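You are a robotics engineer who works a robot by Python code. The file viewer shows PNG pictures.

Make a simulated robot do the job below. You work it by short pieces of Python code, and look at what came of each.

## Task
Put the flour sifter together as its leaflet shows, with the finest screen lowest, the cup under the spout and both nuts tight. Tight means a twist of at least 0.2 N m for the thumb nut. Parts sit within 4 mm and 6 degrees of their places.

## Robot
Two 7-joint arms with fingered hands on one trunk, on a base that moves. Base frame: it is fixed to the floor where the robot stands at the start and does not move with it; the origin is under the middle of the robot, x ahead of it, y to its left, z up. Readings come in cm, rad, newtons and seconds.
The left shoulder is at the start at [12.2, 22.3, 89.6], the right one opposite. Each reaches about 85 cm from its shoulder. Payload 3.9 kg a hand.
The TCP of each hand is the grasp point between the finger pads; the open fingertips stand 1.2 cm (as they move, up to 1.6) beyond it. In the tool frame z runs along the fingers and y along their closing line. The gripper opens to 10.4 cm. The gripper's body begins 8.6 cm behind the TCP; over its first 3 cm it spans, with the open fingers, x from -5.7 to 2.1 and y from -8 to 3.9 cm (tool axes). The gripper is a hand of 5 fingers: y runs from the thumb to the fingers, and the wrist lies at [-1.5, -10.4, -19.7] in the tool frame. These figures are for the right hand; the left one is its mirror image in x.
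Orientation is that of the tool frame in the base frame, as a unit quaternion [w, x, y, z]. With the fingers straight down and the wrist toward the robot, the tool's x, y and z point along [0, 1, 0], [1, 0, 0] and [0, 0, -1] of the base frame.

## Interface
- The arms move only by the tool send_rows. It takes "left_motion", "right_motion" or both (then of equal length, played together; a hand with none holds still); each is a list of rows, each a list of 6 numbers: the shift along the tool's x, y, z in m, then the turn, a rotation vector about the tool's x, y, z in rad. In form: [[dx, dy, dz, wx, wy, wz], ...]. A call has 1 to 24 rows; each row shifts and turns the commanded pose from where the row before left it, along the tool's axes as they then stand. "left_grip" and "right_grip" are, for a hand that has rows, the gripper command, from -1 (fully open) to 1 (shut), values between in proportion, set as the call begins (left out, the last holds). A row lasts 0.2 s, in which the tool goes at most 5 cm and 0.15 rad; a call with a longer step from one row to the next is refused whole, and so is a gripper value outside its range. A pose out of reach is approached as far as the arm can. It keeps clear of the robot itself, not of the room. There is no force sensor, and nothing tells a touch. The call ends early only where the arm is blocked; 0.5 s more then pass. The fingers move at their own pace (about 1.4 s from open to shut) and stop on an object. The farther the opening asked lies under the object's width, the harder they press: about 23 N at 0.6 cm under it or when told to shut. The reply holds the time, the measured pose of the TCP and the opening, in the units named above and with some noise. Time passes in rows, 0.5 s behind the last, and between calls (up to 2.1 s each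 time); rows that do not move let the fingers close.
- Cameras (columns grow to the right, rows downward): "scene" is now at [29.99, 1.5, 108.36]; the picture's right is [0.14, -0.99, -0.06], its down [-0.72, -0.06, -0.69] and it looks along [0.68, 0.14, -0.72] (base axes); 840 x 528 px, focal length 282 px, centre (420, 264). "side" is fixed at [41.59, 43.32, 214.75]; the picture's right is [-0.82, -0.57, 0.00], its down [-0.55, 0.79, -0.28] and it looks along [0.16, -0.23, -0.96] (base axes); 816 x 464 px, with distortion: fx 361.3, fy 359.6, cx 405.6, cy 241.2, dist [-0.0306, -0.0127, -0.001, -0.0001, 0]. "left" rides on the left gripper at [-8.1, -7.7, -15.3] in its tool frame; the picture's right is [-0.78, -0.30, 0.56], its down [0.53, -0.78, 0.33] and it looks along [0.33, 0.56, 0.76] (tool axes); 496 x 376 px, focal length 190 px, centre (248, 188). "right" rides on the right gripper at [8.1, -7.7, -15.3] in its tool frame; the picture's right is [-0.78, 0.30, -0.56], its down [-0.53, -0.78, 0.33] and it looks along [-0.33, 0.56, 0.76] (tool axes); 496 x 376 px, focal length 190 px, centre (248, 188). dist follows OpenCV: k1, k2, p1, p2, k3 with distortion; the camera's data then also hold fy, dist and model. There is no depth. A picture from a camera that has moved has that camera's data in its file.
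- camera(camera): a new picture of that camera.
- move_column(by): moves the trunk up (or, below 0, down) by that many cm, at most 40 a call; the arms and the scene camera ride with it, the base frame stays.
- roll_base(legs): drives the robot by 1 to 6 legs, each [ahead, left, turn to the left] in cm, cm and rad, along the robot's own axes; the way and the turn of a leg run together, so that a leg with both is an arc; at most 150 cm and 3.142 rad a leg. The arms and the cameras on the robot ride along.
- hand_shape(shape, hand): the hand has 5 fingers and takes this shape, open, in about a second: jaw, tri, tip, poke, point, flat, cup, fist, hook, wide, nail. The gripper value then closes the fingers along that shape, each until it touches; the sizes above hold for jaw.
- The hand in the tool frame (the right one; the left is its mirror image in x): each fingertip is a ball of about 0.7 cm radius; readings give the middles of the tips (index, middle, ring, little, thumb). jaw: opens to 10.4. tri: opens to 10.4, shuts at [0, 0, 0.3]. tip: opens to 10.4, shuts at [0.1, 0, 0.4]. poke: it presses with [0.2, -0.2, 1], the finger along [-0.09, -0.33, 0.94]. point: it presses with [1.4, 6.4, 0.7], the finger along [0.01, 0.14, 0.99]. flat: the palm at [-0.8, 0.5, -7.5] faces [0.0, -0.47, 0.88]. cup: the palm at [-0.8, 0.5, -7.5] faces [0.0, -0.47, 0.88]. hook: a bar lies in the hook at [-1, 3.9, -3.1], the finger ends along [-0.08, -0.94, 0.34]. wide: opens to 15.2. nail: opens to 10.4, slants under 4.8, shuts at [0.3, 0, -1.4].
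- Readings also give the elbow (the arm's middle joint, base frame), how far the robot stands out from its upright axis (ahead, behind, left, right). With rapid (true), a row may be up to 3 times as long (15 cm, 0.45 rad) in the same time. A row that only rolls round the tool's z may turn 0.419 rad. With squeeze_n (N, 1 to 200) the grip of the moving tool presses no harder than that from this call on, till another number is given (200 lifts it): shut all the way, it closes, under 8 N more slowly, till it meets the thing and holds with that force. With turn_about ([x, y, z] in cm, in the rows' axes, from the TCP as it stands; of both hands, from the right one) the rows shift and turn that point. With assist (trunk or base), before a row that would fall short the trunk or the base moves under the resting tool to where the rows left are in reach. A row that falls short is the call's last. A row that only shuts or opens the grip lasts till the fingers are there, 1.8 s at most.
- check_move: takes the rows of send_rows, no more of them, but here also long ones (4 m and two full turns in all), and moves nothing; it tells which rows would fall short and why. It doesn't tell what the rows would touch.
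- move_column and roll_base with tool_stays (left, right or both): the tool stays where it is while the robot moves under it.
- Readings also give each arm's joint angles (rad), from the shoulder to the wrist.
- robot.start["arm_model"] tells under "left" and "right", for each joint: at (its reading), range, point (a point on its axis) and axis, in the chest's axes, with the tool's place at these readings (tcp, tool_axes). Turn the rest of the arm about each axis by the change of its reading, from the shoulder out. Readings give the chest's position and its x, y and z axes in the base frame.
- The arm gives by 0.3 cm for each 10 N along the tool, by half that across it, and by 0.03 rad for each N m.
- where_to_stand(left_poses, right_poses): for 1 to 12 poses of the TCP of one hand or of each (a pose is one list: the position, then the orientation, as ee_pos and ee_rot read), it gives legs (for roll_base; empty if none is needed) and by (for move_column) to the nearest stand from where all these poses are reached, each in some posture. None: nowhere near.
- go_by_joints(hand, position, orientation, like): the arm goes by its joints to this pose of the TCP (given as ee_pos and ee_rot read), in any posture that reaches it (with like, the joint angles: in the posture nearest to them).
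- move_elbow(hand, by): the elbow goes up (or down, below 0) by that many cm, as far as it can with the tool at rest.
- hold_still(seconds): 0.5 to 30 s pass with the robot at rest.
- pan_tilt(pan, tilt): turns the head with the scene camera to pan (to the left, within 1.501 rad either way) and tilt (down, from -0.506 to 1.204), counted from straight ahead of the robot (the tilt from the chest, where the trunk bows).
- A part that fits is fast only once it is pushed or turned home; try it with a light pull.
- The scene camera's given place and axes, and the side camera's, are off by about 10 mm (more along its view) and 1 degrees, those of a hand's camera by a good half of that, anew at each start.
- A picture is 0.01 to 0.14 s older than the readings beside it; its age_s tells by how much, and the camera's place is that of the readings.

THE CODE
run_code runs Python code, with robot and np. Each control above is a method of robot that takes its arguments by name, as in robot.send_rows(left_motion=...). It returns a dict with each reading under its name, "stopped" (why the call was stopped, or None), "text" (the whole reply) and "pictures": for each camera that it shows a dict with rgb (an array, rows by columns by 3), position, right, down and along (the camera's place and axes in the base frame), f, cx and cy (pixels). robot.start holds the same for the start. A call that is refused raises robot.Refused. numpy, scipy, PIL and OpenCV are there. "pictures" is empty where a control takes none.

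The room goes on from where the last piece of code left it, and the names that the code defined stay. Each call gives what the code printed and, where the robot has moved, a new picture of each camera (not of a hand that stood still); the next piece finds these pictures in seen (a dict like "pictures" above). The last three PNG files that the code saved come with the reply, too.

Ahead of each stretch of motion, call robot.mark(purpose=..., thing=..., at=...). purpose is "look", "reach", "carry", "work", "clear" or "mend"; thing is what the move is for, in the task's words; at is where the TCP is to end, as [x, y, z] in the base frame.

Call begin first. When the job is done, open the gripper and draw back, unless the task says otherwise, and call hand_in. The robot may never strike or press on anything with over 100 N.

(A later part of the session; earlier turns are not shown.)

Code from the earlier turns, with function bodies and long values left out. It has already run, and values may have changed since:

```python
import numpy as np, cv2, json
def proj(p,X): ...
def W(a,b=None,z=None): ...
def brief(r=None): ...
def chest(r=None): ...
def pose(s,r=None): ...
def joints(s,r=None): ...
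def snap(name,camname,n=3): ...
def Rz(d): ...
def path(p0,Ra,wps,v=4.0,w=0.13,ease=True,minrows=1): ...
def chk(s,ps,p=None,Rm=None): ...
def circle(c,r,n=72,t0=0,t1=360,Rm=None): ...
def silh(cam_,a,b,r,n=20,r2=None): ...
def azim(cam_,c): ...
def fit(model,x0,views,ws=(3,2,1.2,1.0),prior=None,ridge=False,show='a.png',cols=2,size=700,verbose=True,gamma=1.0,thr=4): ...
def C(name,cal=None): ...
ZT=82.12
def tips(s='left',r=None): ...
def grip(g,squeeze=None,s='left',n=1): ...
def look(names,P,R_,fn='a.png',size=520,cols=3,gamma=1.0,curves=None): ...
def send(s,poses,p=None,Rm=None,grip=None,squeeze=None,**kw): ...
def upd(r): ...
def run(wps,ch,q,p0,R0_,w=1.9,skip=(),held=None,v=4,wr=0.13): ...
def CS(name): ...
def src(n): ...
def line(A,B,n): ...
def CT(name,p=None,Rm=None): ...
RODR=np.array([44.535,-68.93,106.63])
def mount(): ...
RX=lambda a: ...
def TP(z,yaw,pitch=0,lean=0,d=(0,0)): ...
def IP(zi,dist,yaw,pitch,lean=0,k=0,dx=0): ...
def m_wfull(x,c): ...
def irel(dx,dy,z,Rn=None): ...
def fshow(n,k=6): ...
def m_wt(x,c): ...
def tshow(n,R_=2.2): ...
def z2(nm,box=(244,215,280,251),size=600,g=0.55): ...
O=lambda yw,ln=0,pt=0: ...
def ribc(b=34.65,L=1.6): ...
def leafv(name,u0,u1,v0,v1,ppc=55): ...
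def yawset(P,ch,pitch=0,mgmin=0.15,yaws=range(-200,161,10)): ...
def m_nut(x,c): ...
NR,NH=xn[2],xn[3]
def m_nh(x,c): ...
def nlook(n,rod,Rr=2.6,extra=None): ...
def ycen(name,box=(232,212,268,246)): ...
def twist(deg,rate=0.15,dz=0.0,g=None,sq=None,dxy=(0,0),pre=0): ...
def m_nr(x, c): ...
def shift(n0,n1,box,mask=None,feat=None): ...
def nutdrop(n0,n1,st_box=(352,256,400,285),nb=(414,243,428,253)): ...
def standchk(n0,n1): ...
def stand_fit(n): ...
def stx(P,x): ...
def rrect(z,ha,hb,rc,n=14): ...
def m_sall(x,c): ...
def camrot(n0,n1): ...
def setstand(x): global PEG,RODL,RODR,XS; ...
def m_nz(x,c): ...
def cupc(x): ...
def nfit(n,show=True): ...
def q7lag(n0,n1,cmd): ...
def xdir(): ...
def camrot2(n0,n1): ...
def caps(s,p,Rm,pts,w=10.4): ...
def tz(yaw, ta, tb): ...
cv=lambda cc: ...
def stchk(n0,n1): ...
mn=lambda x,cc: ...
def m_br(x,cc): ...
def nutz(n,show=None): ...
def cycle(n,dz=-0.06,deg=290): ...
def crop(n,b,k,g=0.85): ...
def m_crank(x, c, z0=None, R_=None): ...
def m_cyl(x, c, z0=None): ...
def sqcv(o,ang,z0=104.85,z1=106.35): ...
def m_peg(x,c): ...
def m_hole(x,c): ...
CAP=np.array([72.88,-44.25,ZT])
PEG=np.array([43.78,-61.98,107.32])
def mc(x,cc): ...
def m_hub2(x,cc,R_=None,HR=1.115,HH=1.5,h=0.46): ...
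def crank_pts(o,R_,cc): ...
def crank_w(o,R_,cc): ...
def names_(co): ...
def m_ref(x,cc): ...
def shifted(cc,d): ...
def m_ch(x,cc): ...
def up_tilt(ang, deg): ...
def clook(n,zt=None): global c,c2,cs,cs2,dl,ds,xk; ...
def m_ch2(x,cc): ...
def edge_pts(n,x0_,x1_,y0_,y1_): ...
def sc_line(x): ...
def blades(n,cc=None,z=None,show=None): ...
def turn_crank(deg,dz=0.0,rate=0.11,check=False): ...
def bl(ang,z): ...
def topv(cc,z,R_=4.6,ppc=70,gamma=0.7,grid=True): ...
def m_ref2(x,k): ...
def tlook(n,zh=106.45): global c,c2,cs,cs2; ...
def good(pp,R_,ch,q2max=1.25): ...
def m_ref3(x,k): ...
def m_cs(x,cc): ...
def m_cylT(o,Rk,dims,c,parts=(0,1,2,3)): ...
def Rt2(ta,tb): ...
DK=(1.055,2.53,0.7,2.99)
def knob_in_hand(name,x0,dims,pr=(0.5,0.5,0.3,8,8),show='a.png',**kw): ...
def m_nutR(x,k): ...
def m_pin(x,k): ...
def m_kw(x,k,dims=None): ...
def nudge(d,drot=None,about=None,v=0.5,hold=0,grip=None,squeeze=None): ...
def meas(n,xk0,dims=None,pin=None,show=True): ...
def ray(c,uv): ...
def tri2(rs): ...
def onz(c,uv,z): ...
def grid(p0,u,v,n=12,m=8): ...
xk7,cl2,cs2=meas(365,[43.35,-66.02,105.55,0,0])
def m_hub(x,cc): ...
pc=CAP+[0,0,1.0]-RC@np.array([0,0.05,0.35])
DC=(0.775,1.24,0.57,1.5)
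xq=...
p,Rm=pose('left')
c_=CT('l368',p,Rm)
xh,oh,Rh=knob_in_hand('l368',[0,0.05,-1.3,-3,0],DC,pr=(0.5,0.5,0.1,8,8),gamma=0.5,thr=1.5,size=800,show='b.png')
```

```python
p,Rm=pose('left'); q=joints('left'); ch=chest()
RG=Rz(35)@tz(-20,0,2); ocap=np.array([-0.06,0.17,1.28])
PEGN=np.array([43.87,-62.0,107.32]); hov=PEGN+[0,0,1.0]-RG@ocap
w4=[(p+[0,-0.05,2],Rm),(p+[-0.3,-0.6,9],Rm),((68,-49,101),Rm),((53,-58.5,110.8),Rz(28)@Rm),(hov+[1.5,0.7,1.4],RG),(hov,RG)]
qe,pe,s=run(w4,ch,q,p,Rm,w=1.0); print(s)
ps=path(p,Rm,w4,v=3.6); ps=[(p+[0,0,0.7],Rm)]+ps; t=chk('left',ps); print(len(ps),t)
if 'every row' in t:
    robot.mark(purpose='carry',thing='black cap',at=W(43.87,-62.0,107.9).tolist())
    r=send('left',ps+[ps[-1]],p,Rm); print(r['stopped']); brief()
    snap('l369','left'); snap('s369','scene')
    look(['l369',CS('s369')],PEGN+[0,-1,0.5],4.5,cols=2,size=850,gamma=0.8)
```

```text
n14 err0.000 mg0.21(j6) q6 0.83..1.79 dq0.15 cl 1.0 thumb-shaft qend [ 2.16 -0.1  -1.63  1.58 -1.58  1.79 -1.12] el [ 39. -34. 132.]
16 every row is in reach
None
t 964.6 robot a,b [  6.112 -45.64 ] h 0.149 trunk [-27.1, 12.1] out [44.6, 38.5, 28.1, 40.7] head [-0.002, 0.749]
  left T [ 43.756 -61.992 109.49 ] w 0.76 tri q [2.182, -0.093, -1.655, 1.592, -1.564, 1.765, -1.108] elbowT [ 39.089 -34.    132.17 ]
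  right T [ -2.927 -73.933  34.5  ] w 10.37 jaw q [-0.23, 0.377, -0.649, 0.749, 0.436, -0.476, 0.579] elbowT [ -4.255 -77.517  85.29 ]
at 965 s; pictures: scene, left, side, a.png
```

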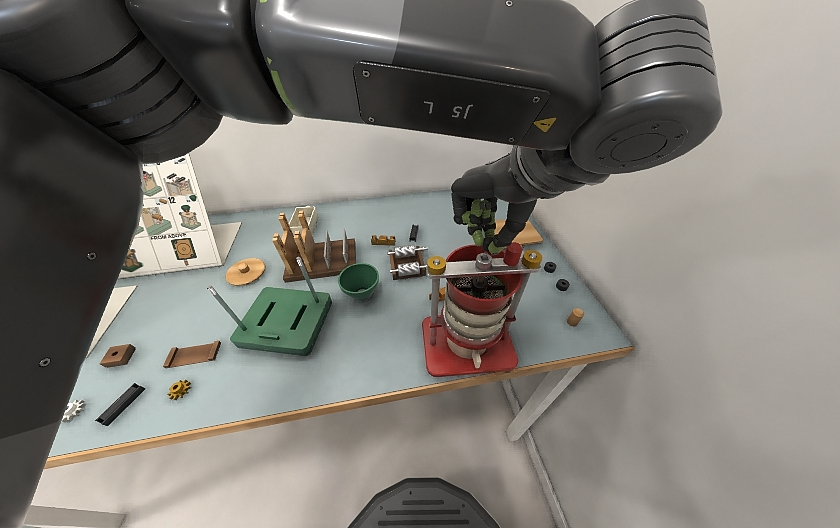

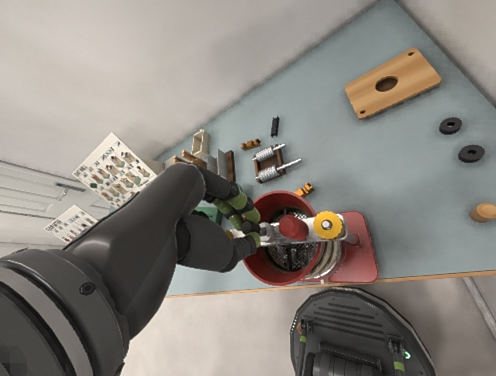

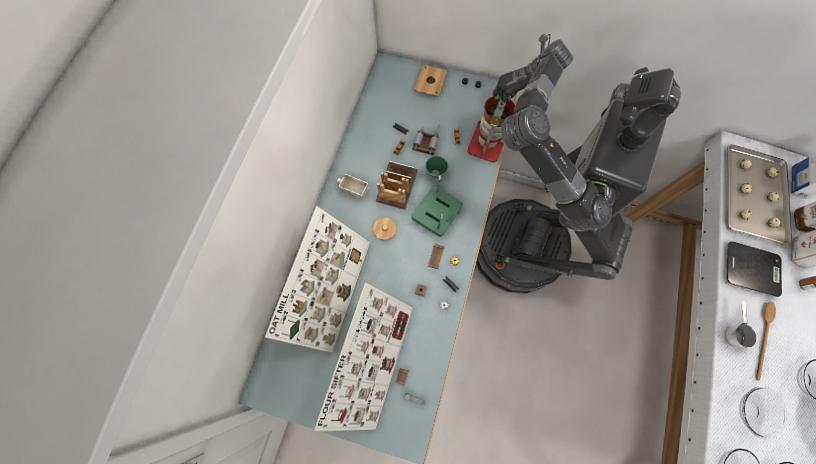

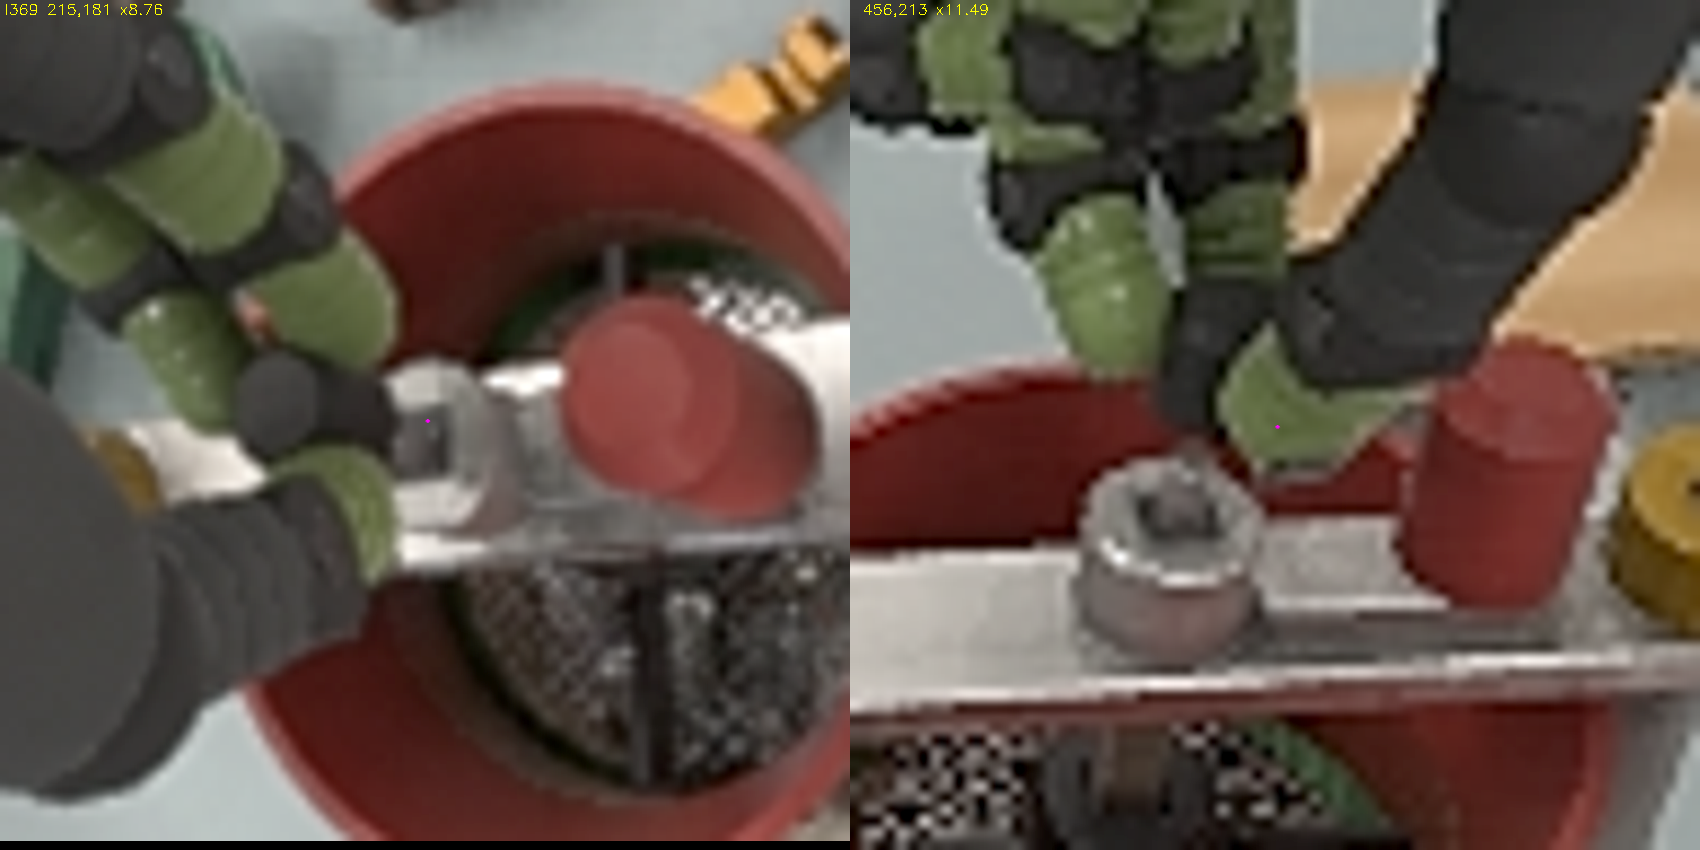

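```python
XK7=xk7.copy()
def m_refH(x,k):
    d=np.array(x[:3]); o_=np.r_[RODR[:2],106.30]+d; az=azim(k,o_)
    out=[circle(o_,NR,28)]+m_cylT(XK7[:3]+d,np.eye(3),DK,k)
    return out+[line(np.r_[PEG[:2],104.81]+d+Rz(-5.6)@[-1.245,0.5,0],np.r_[PEG[:2],104.81]+d+Rz(-5.6)@[-1.245,-3,0],10)]
def views(n,show=False):
    cl=C('l%d'%n); cs=CS('s%d'%n)
    dl=fit(m_refH,[0.0,0.05,0.0],[cl],prior=[.5,.5,.15],show='c.png' if show else None,cols=1); ds=fit(m_ref,[0.03,0.04,-0.04],[cs],prior=[.5,.5,.1],show=None)
    return shifted(cl,dl),shifted(cs,ds)
V365=views(365); V369=views(369,True)
s366=shifted(CS('s366'),fit(m_ref,[0.03,0.04,-0.04],[CS('s366')],prior=[.5,.5,.1],show=None))
def m_hub2(x,cc):
    o=np.array(x[:3]); az=azim(cc,o); HR=1.115
    if cc['cam']=='scene': return [circle(o,HR,10,az+60,az+135),circle(o,HR,10,az-135,az-60),circle(o-[0,0,1.5],HR,12,az-70,az+50)]+silh(cc,o-[0,0,1.3],o-[0,0,0.2],HR,4)
    return [circle(o,HR,14,-10,40),circle(o,HR,14,-170,-140)]
xhub=fit(m_hub2,[43.87,-62.0,106.55],[V365[0],V365[1],V369[0],V369[1]],prior=[.3,.3,.3],size=470,cols=4)
look([V365[0],V365[1],s366,V369[0],V369[1]],np.array([43.87,-62.0,106.9]),1.5,fn='b.png',cols=3,size=560,curves=lambda k:[circle([xhub[0],xhub[1],107.32],0.28,10),circle([xhub[0],xhub[1],106.5],0.28,10)])
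```

```text
fit [-0.058  0.002  0.148] +- [0.015 0.027 0.057] res ['0.25/108']
fit [ 0.049  0.041 -0.054] +- [0.041 0.021 0.043] res ['0.13/59']
fit [ 0.05  -0.033  0.053] +- [0.011 0.015 0.044] res ['0.18/108']
fit [ 0.048  0.048 -0.051] +- [0.043 0.021 0.045] res ['0.13/59']
fit [ 0.025  0.036 -0.037] +- [0.04  0.02  0.043] res ['0.12/60']
fit [ 43.877 -62.017 106.375] +- [0.017 0.012 0.025] res ['0.13/28', '0.34/39', '0.09/26', '0.23/39']
at 965 s; pictures: c.png, a.png, b.png
```

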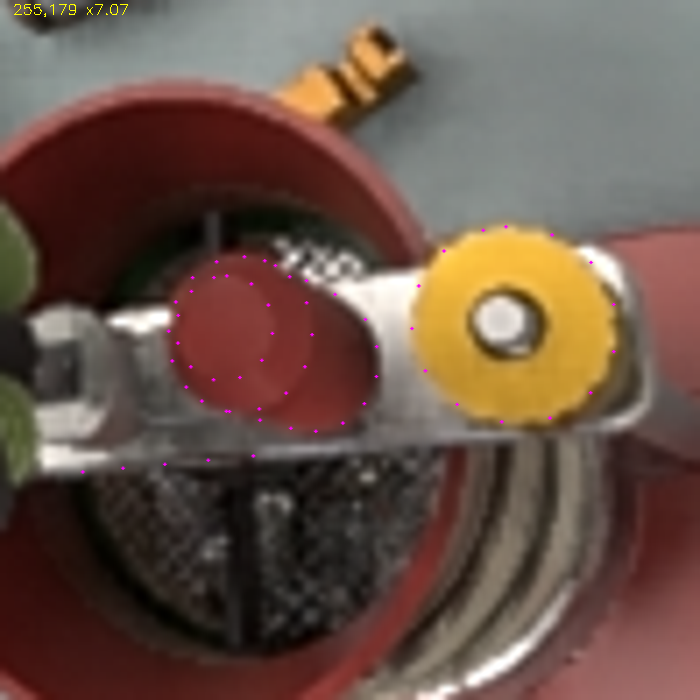

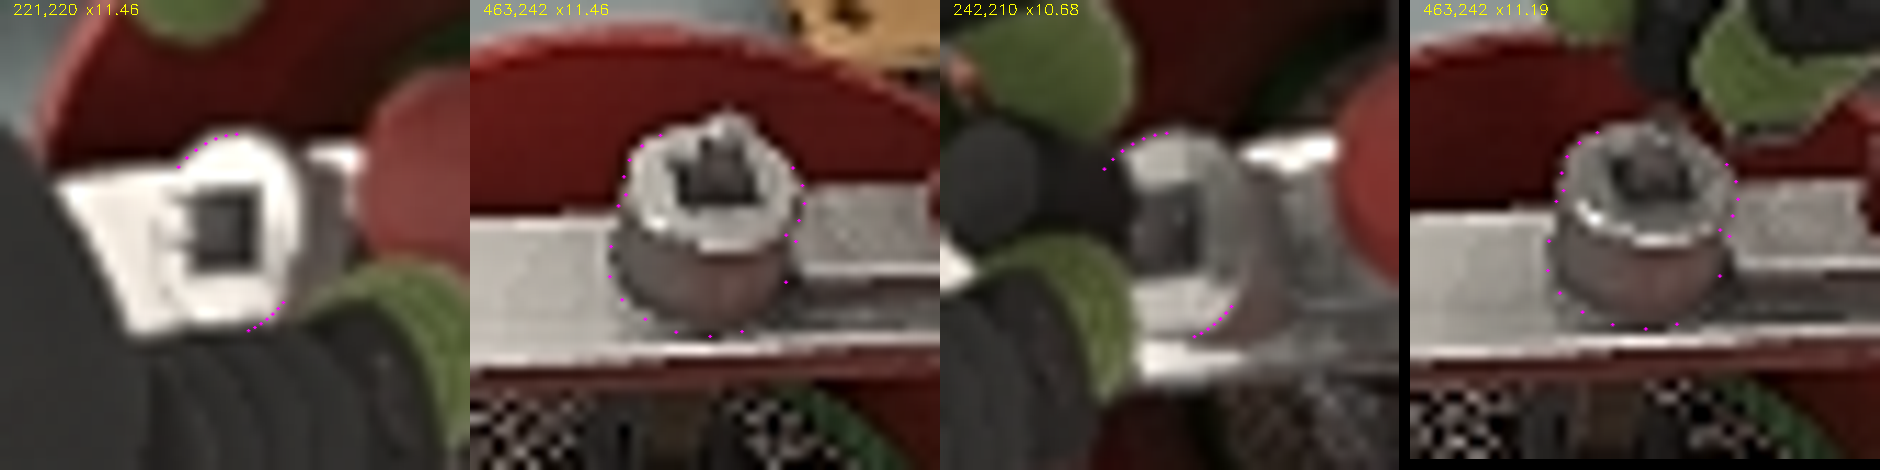

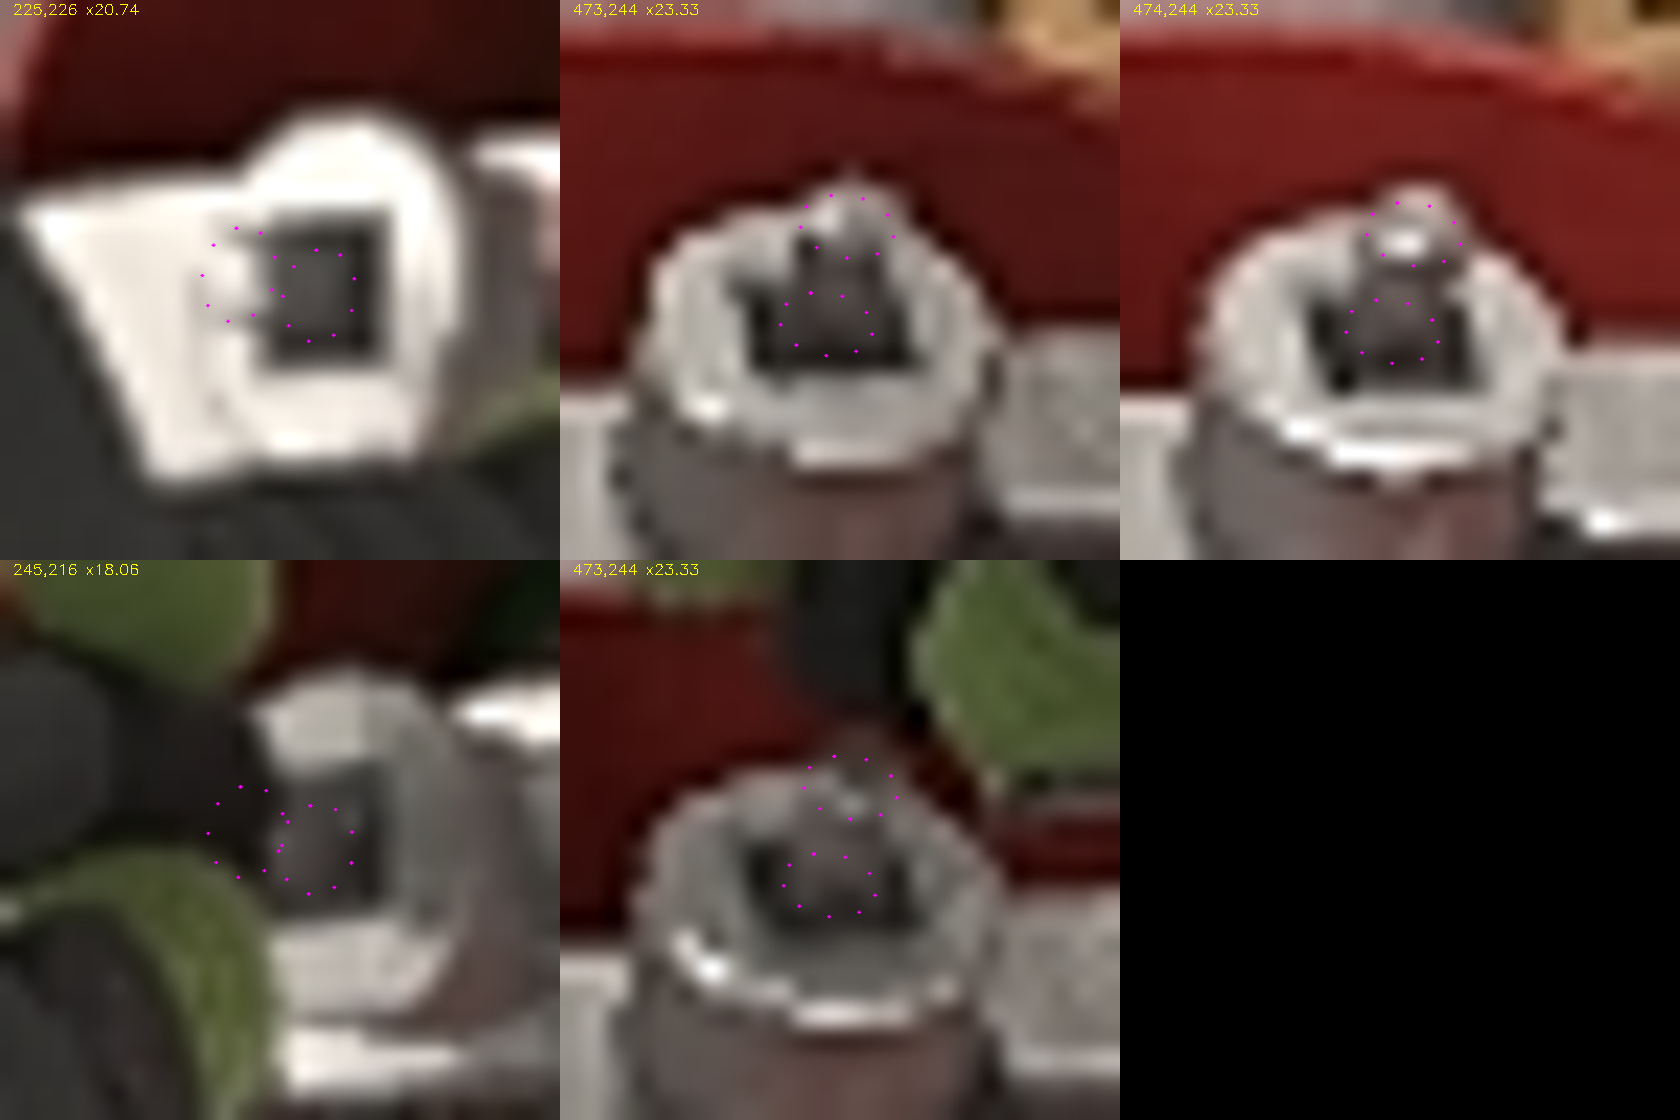

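```python
def m_cap(x,k,dims=None):
    R_,Hs,Rt,Ht=dims or DC; o=np.array(x[:3]); Rk=Rt2(x[3],x[4]); cc=dict(k); cc['position']=Rk.T@(k['position']-o); z=np.zeros(3); az=azim(cc,z)
    if k['cam']=='scene':
        cur=[circle(z,R_,8,az-75,az+0),circle(z+[0,0,Ht],Rt,8,az+160,az+240)]+silh(cc,z+[0,0,0.1],z+[0,0,Hs-0.1],R_,7)[SIDE:SIDE+1]
    else:
        cur=[circle(z+[0,0,Ht],Rt,12,az-50,az+100),circle(z,R_,10,az-35,az+50),circle(z+[0,0,Hs],R_,12,az+125,az+265)]
    return [np.array(c)@Rk.T+o for c in cur]
p,Rm=pose('left'); x0=[43.8,-62.0,108.3,0,0]
for SIDE in (0,1):
    print(SIDE,proj(V369[1],m_cap(x0,V369[1])[2]).mean(0))
SIDE=0 if proj(V369[1],silh(V369[1],[43.8,-62,108.3],[43.8,-62,109],0.78,3)[0]).mean(0)[0]<proj(V369[1],[43.8,-62,108.6])[0] else 1
xc1=fit(m_cap,x0,list(V369),prior=[.4,.4,.4,4,4],size=850,gamma=0.55,thr=1.5)
print(xc1[:2]-xhub[:2])
look(list(V369),xc1[:3]+[0,0,0.6],1.7,fn='b.png',cols=2,size=800,gamma=0.5,curves=lambda k:m_cylT(xc1[:3],Rt2(*xc1[3:]),DC,k))
```

```text
0 [481.631 244.622]
1 [493.049 246.782]
fit [ 43.83  -62.159 108.421   1.38   -2.993] +- [0.029 0.015 0.015 1.279 0.842] res ['0.13/34', '0.14/23']
[-0.047 -0.142]
at 965 s; pictures: a.png, b.png
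```

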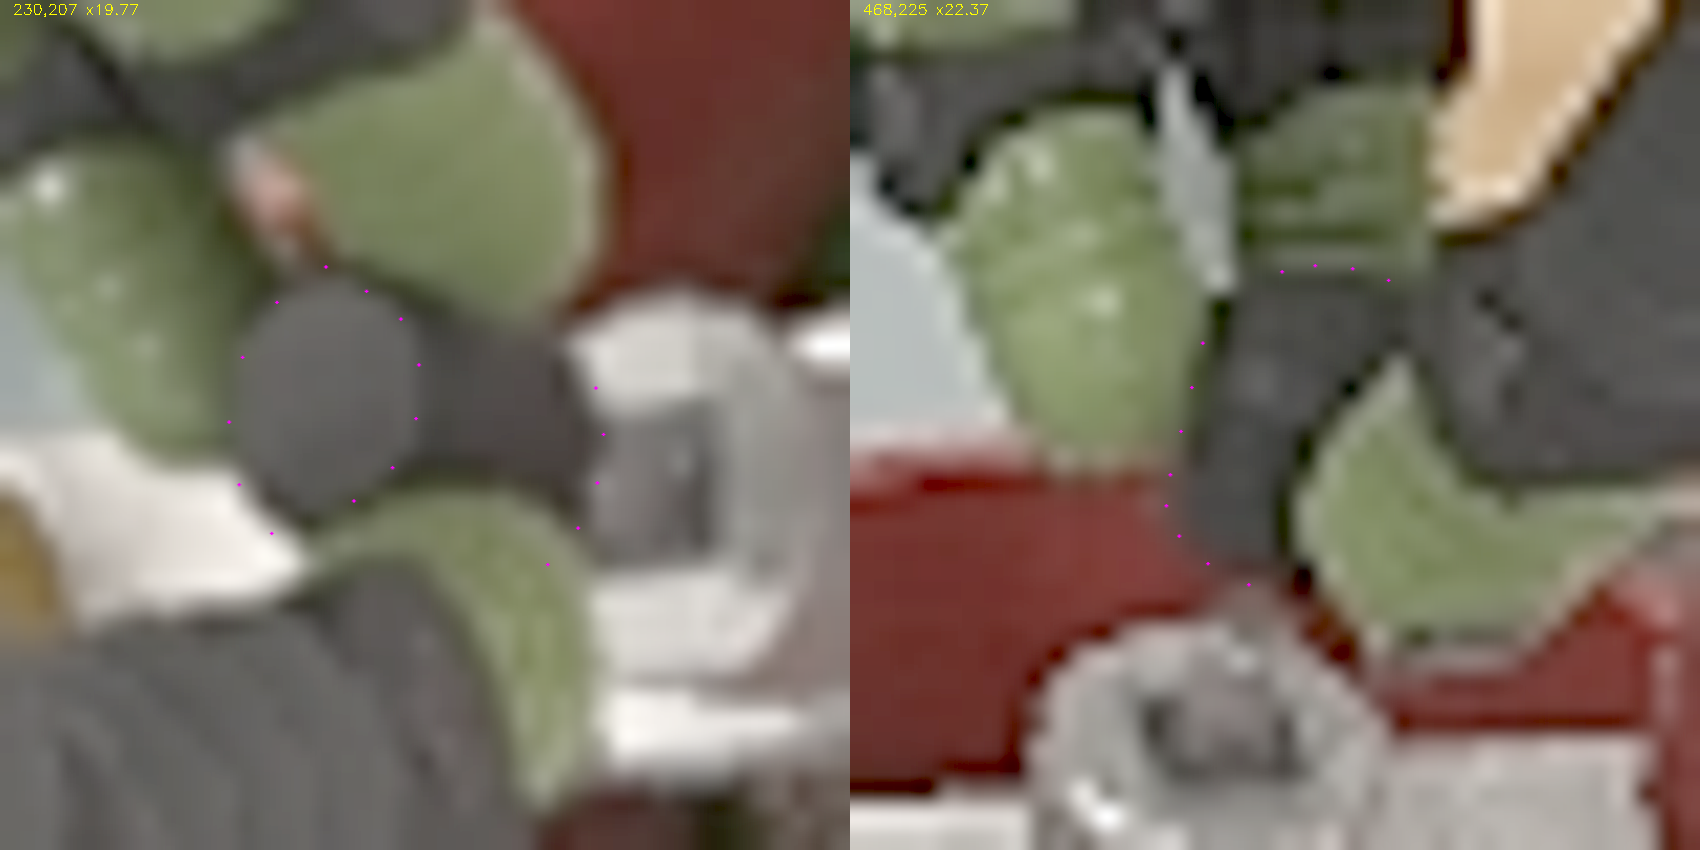

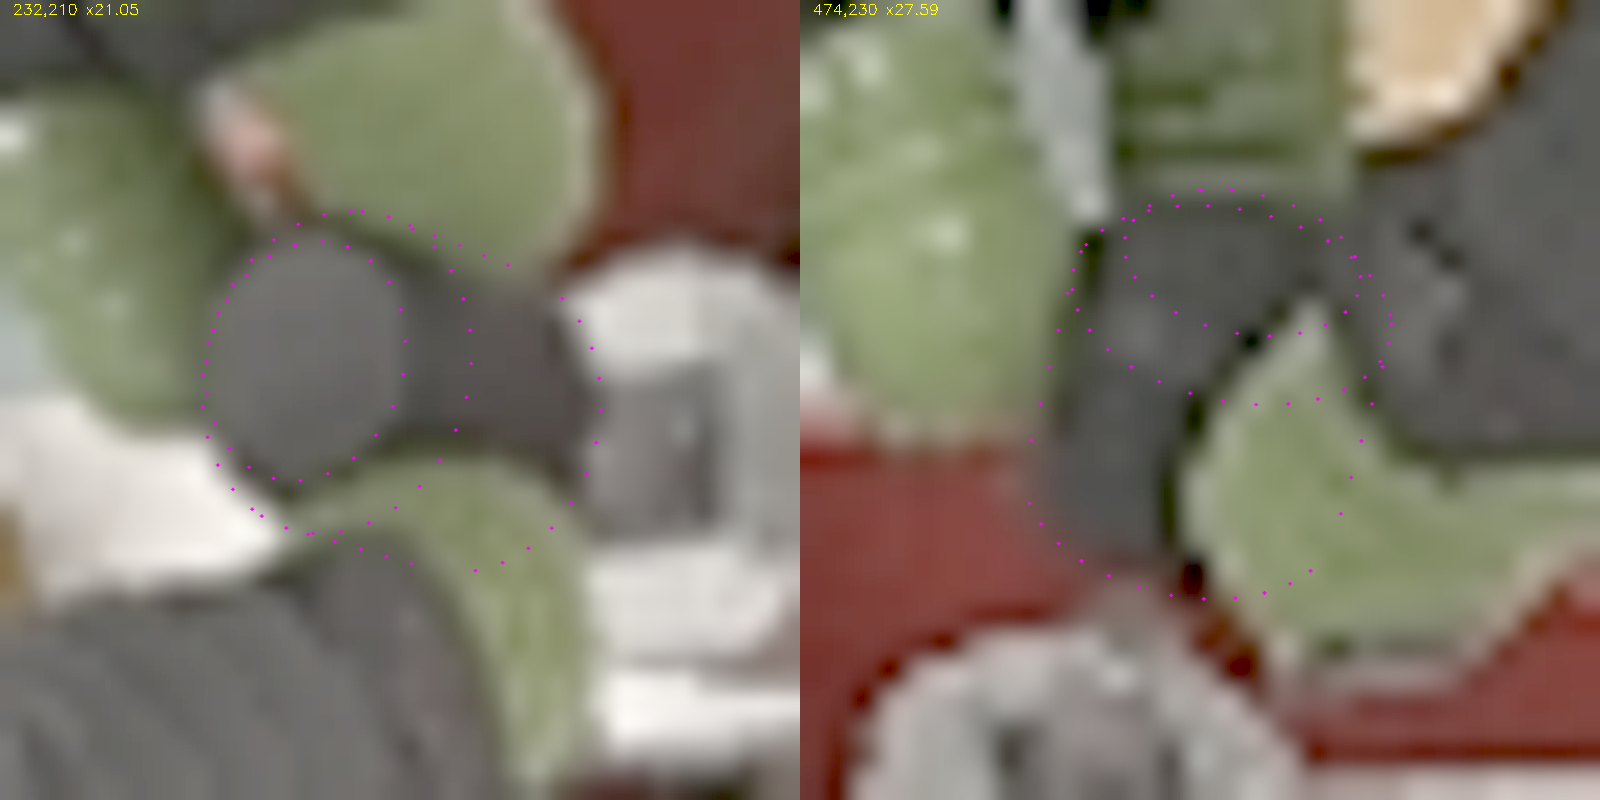

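```python
r=nudge([0.06,0.13,-0.72],drot=Rt2(-1.0,2.2),about=np.array([-0.06,0.17,1.2]),v=0.3)
snap('l370','left',4); snap('s370','scene',4); V370=views(370)
xc2=fit(m_cap,[43.87,-62.02,107.7,0,0],list(V370),prior=[.4,.4,.4,3,3],size=850,gamma=0.55,thr=1.5,show=None)
xh370=fit(m_hub2,xhub,list(V370),prior=[.1,.1,.1],show=None)
print(xc2[:2]-xhub[:2],xc2[:2]-xh370[:2])
look(list(V370),xc2[:3]+[0,0,0.1],1.9,fn='b.png',cols=2,size=800,gamma=0.55,curves=lambda k:m_cylT(xc2[:3],Rt2(*xc2[3:]),DC,k)+m_hub2(xhub,k))
```

```text
None moved [ 0.047  0.269 -0.71 ] w 0.76
fit [-0.037  0.19   0.132] +- [0.012 0.014 0.045] res ['0.20/109']
fit [ 0.041  0.034 -0.046] +- [0.04  0.021 0.042] res ['0.13/59']
fit [ 43.793 -61.913 107.755   0.915  -0.309] +- [0.03  0.015 0.016 1.238 0.841] res ['0.15/32', '0.07/23']
fit [ 43.927 -62.029 106.287] +- [0.021 0.016 0.035] res ['0.07/26', '0.31/38']
[-0.084  0.105] [-0.134  0.116]
at 966 s; pictures: scene, left, side, b.png
```

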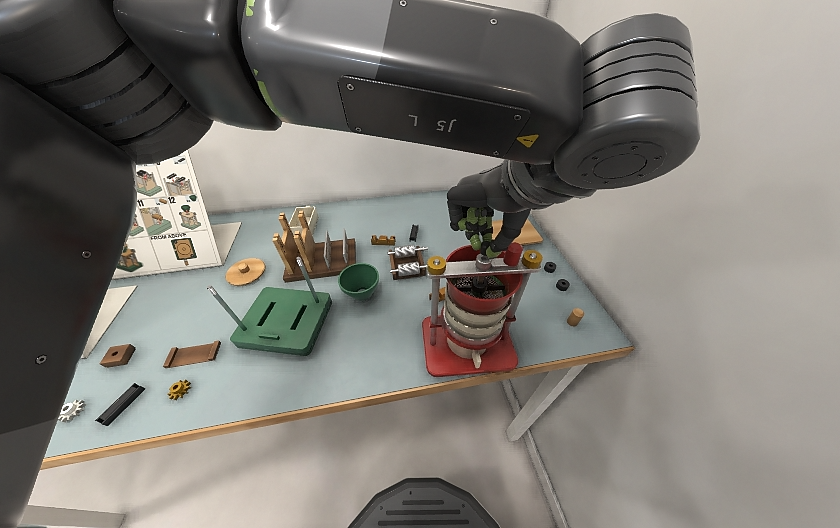

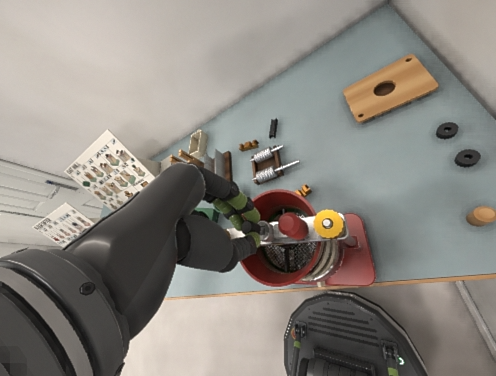

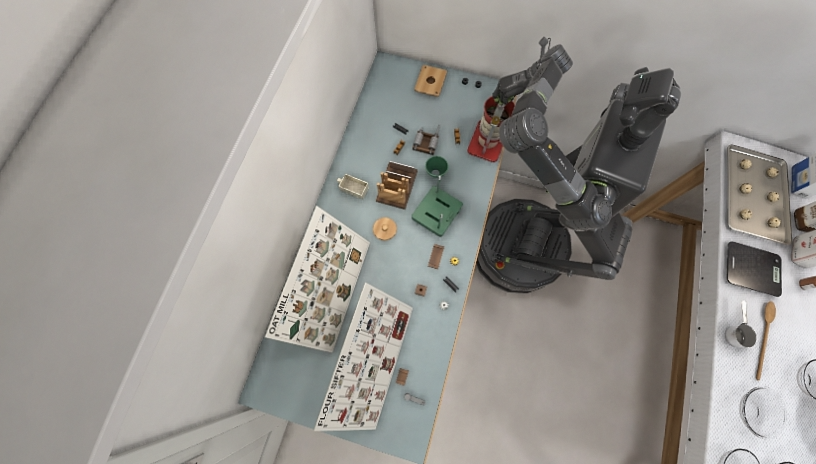

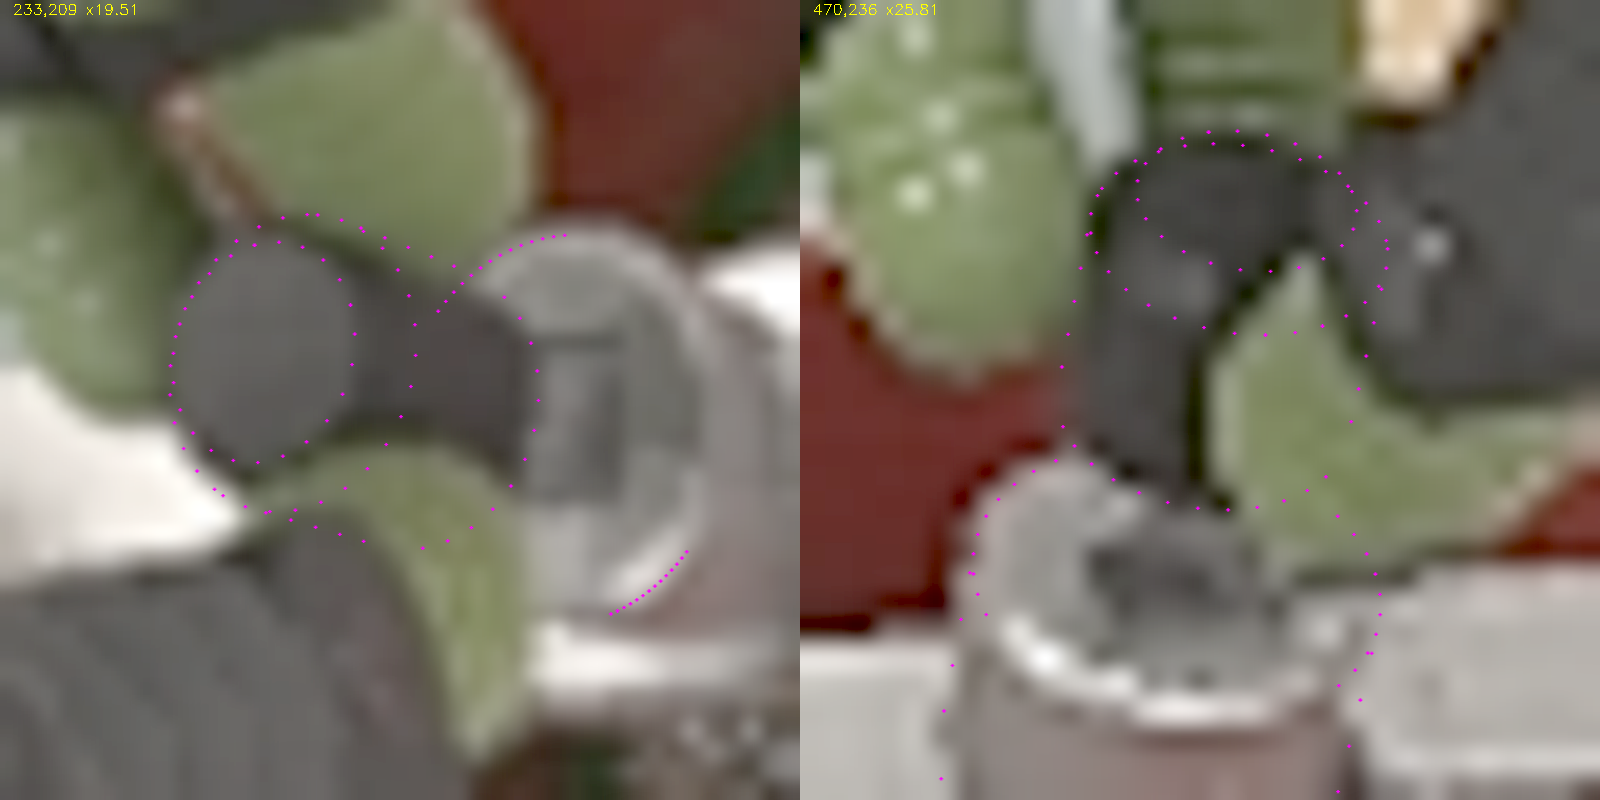

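```python
p,Rm=pose('left'); ps=[(p+[0.09,-0.09,-0.1],Rm),(p+[0.10,-0.10,-0.25],Rm),(p+[0.10,-0.10,-0.42],Rm),(p+[0.10,-0.10,-0.58],Rm),(p+[0.10,-0.10,-0.72],Rm)]
r=send('left',ps,p,Rm); print(r['stopped'],pose('left')[0]-p,r['left_width'],r['left_fingertips'])
def capcheck(n,z0):
    snap('l%d'%n,'left',4); snap('s%d'%n,'scene',4); V=views(n)
    x=fit(m_cap,[43.87,-62.02,z0,0,0],list(V),prior=[.4,.4,.4,4,4],size=850,gamma=0.55,thr=1.5,show=None)
    print('cap-peg',x[:2]-xhub[:2])
    look(list(V),np.array([43.87,-62.02,107.3]),2.1,fn='b.png',cols=2,size=800,gamma=0.55,curves=lambda k:m_cylT(x[:3],Rt2(*x[3:]),DC,k)+m_hub2(xhub,k))
    return x,V
xc3,V371=capcheck(371,107.05)
```

```text
None [-0.082 -0.089 -0.77 ] 0.76 [[-0.87, 1.1, 0.47], [0.9, 1.07, 0.25], [2.52, -0.44, -6.51], [3.71, -0.57, -7.07], [0.08, -1.08, 0.36]]
fit [ 0.075 -0.113  0.05 ] +- [0.011 0.014 0.04 ] res ['0.20/109']
fit [ 0.049  0.045 -0.038] +- [0.042 0.021 0.044] res ['0.10/59']
fit [ 43.816 -61.996 106.978   3.208  -1.638] +- [0.034 0.019 0.018 1.435 1.029] res ['0.26/33', '0.11/23']
cap-peg [-0.061  0.021]
at 967 s; pictures: scene, left, side, b.png
```

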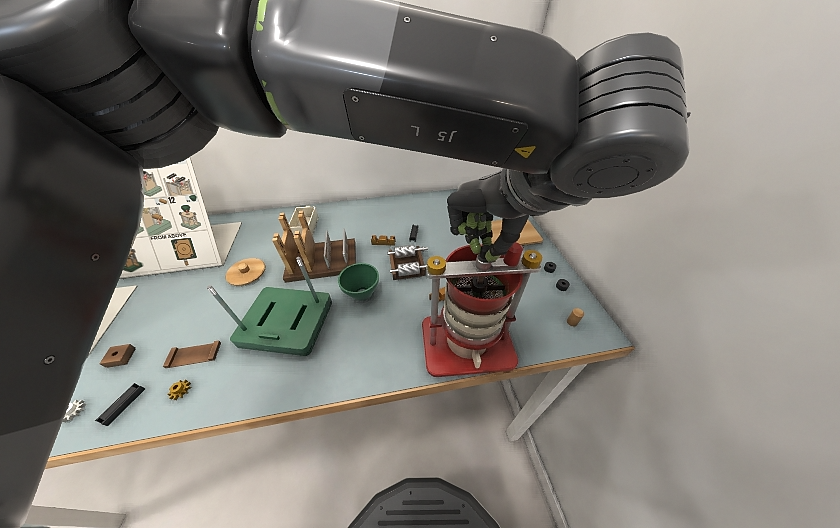

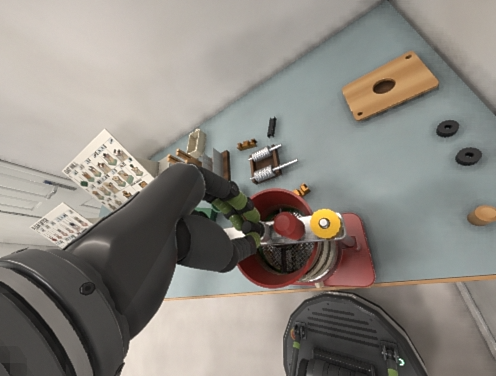

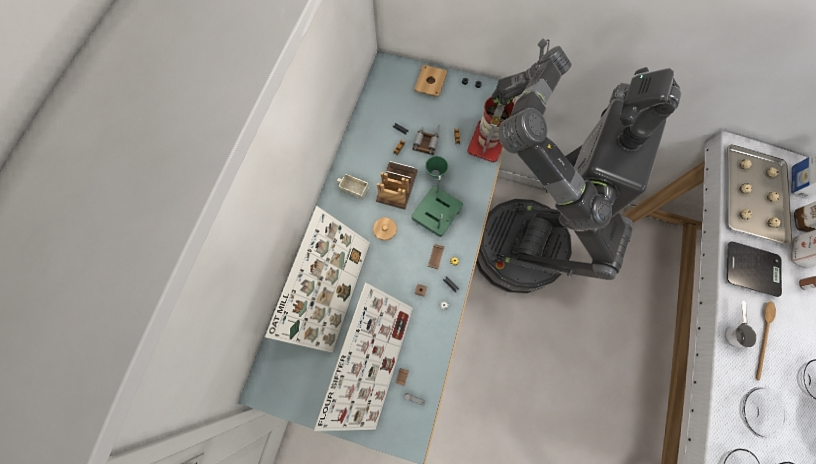

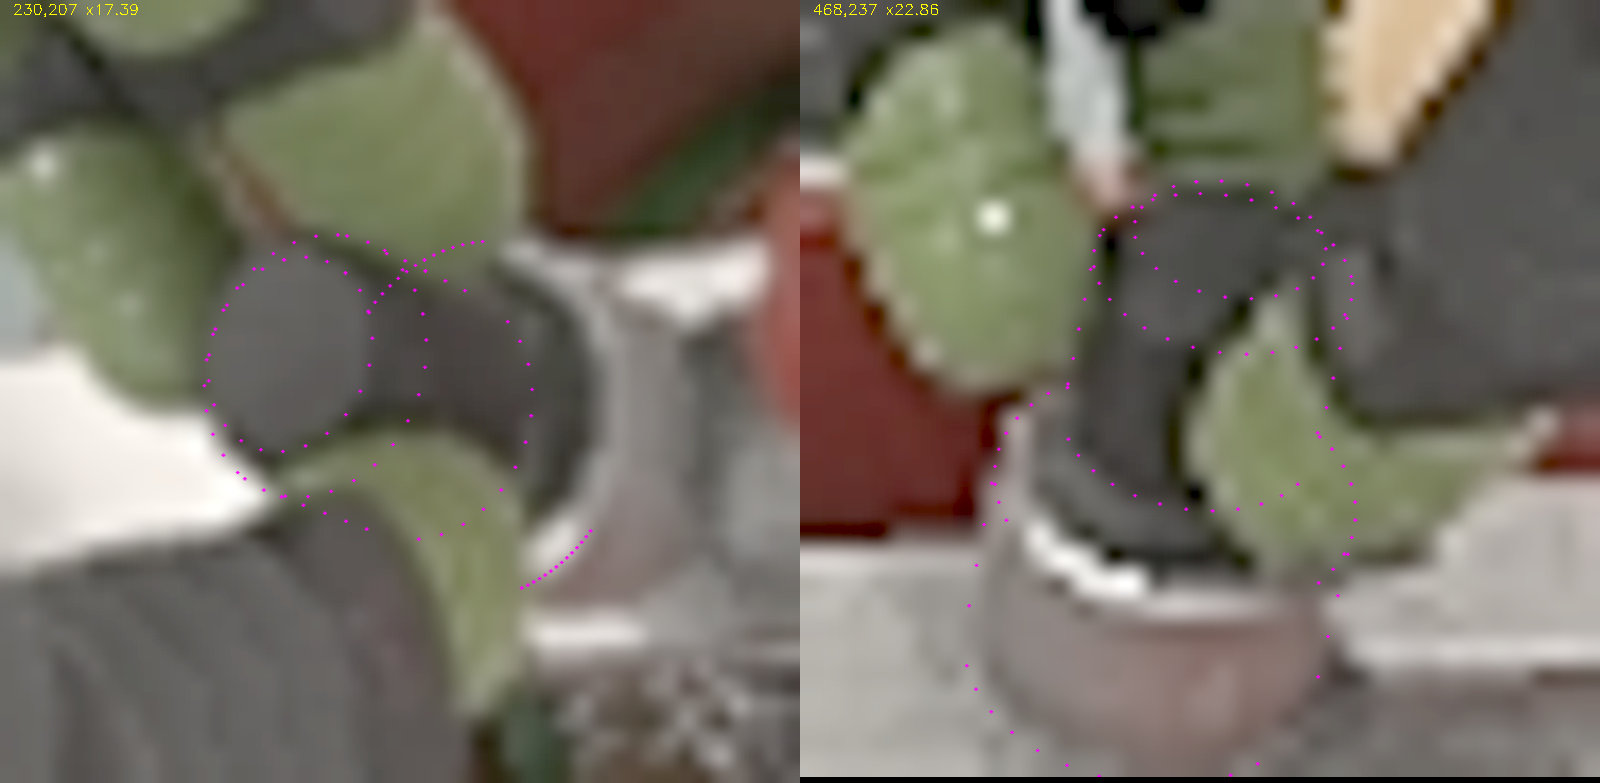

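```python
robot.mark(purpose='work',thing='black cap',at=W(43.75,-62.0,107.6).tolist())
p,Rm=pose('left'); ps=[(p+[0.03,0,-z],Rm) for z in (0.15,0.33,0.5,0.65,0.65)]
r=send('left',ps,p,Rm); print(r['stopped'],pose('left')[0]-p,r['left_width'],r['left_fingertips'])
xc4,V372=capcheck(372,106.5)
```

```text
None [ 0.06  -0.041 -0.54 ] 0.76 [[-0.87, 1.1, 0.47], [0.81, 1.16, 0.39], [2.52, -0.44, -6.51], [3.71, -0.57, -7.07], [0.08, -1.08, 0.36]]
fit [-0.148  0.084 -0.101] +- [0.012 0.016 0.044] res ['0.24/109']
fit [ 0.049  0.042 -0.043] +- [0.043 0.022 0.045] res ['0.12/58']
fit [ 44.017 -61.879 106.37   -0.08   -4.133] +- [0.032 0.018 0.022 1.336 0.945] res ['0.14/32', '0.28/23']
cap-peg [0.14  0.138]
at 968 s; pictures: scene, left, side, b.png
```

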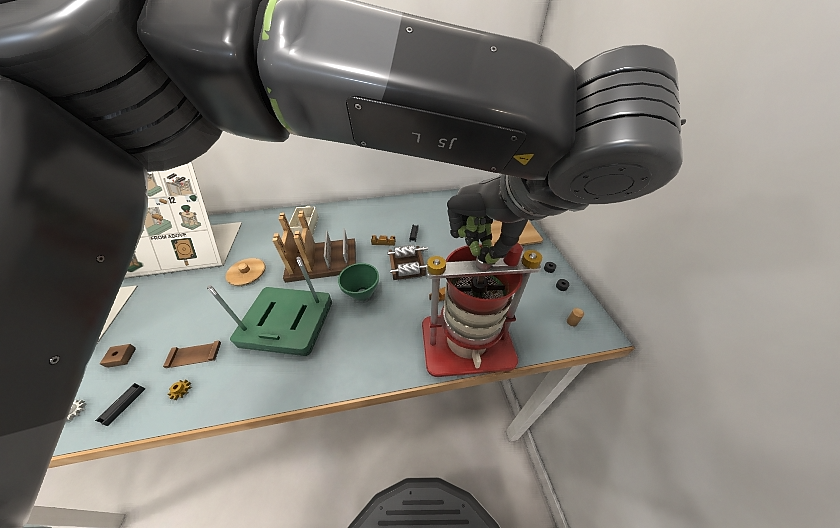

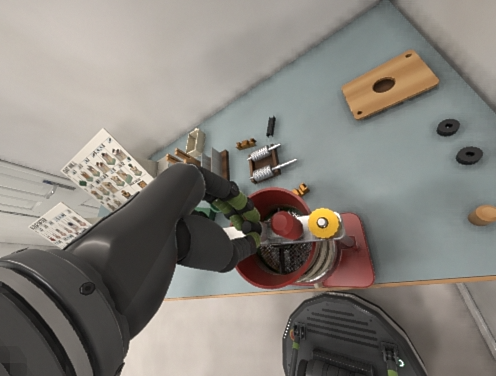

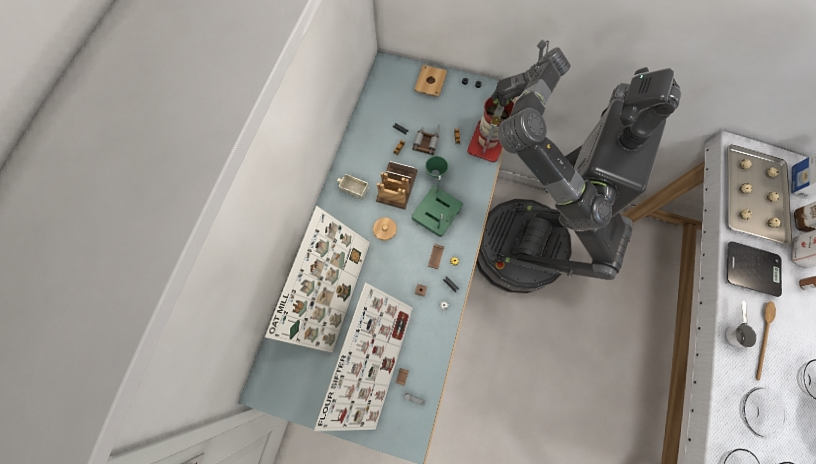

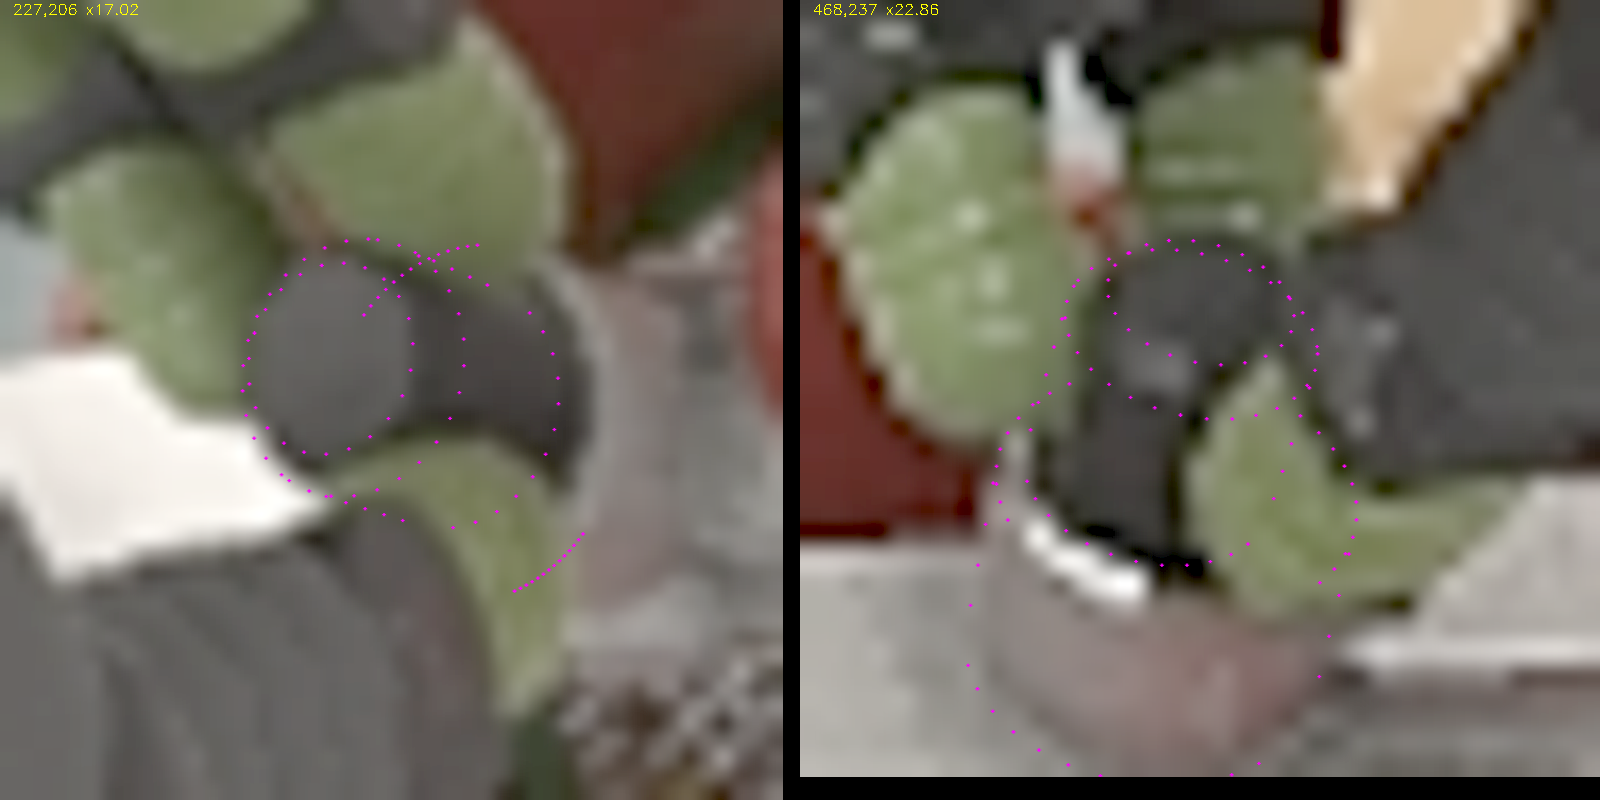

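```python
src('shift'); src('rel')
def capinfo(V):
    c=V[0]; mp,mR=mount(); Rc=np.c_[c['right'],c['down'],c['along']]
    loc=np.c_[V370[0]['right'],V370[0]['down'],V370[0]['along']].T@(xc2[:3]-V370[0]['position'])
    return c['position']+Rc@loc
for n,V in ((369,V369),(370,V370),(371,V371),(372,V372)): print(n,capinfo(V))
print(shift('l370','l371',(240,219,256,234)),shift('l371','l372',(240,219,256,234)))
print(shift('s370','s371',(474,258,494,268)),shift('s371','s372',(474,260,490,268)), shift('s370','s372',(428,254,448,276)))
```

```text
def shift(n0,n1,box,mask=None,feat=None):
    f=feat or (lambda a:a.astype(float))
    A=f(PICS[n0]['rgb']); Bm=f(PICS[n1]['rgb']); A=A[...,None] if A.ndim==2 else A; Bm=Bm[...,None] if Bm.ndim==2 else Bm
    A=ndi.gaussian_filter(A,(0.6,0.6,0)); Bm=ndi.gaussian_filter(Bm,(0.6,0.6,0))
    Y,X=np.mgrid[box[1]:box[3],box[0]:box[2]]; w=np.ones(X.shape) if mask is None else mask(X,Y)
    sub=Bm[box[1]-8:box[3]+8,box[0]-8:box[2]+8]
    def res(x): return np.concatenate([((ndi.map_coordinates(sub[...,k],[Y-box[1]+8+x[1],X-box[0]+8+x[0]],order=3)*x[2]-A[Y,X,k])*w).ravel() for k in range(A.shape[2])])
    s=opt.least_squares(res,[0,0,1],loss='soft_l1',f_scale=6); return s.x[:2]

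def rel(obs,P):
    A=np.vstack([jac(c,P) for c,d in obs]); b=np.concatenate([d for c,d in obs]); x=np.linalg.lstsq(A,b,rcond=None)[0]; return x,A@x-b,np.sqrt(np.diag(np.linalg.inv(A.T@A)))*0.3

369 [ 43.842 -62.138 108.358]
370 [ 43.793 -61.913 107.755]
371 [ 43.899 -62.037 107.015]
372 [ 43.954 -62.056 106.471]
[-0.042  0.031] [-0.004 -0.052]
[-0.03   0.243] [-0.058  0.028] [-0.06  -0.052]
at 968 s; pictures: none, as the robot has not moved
```

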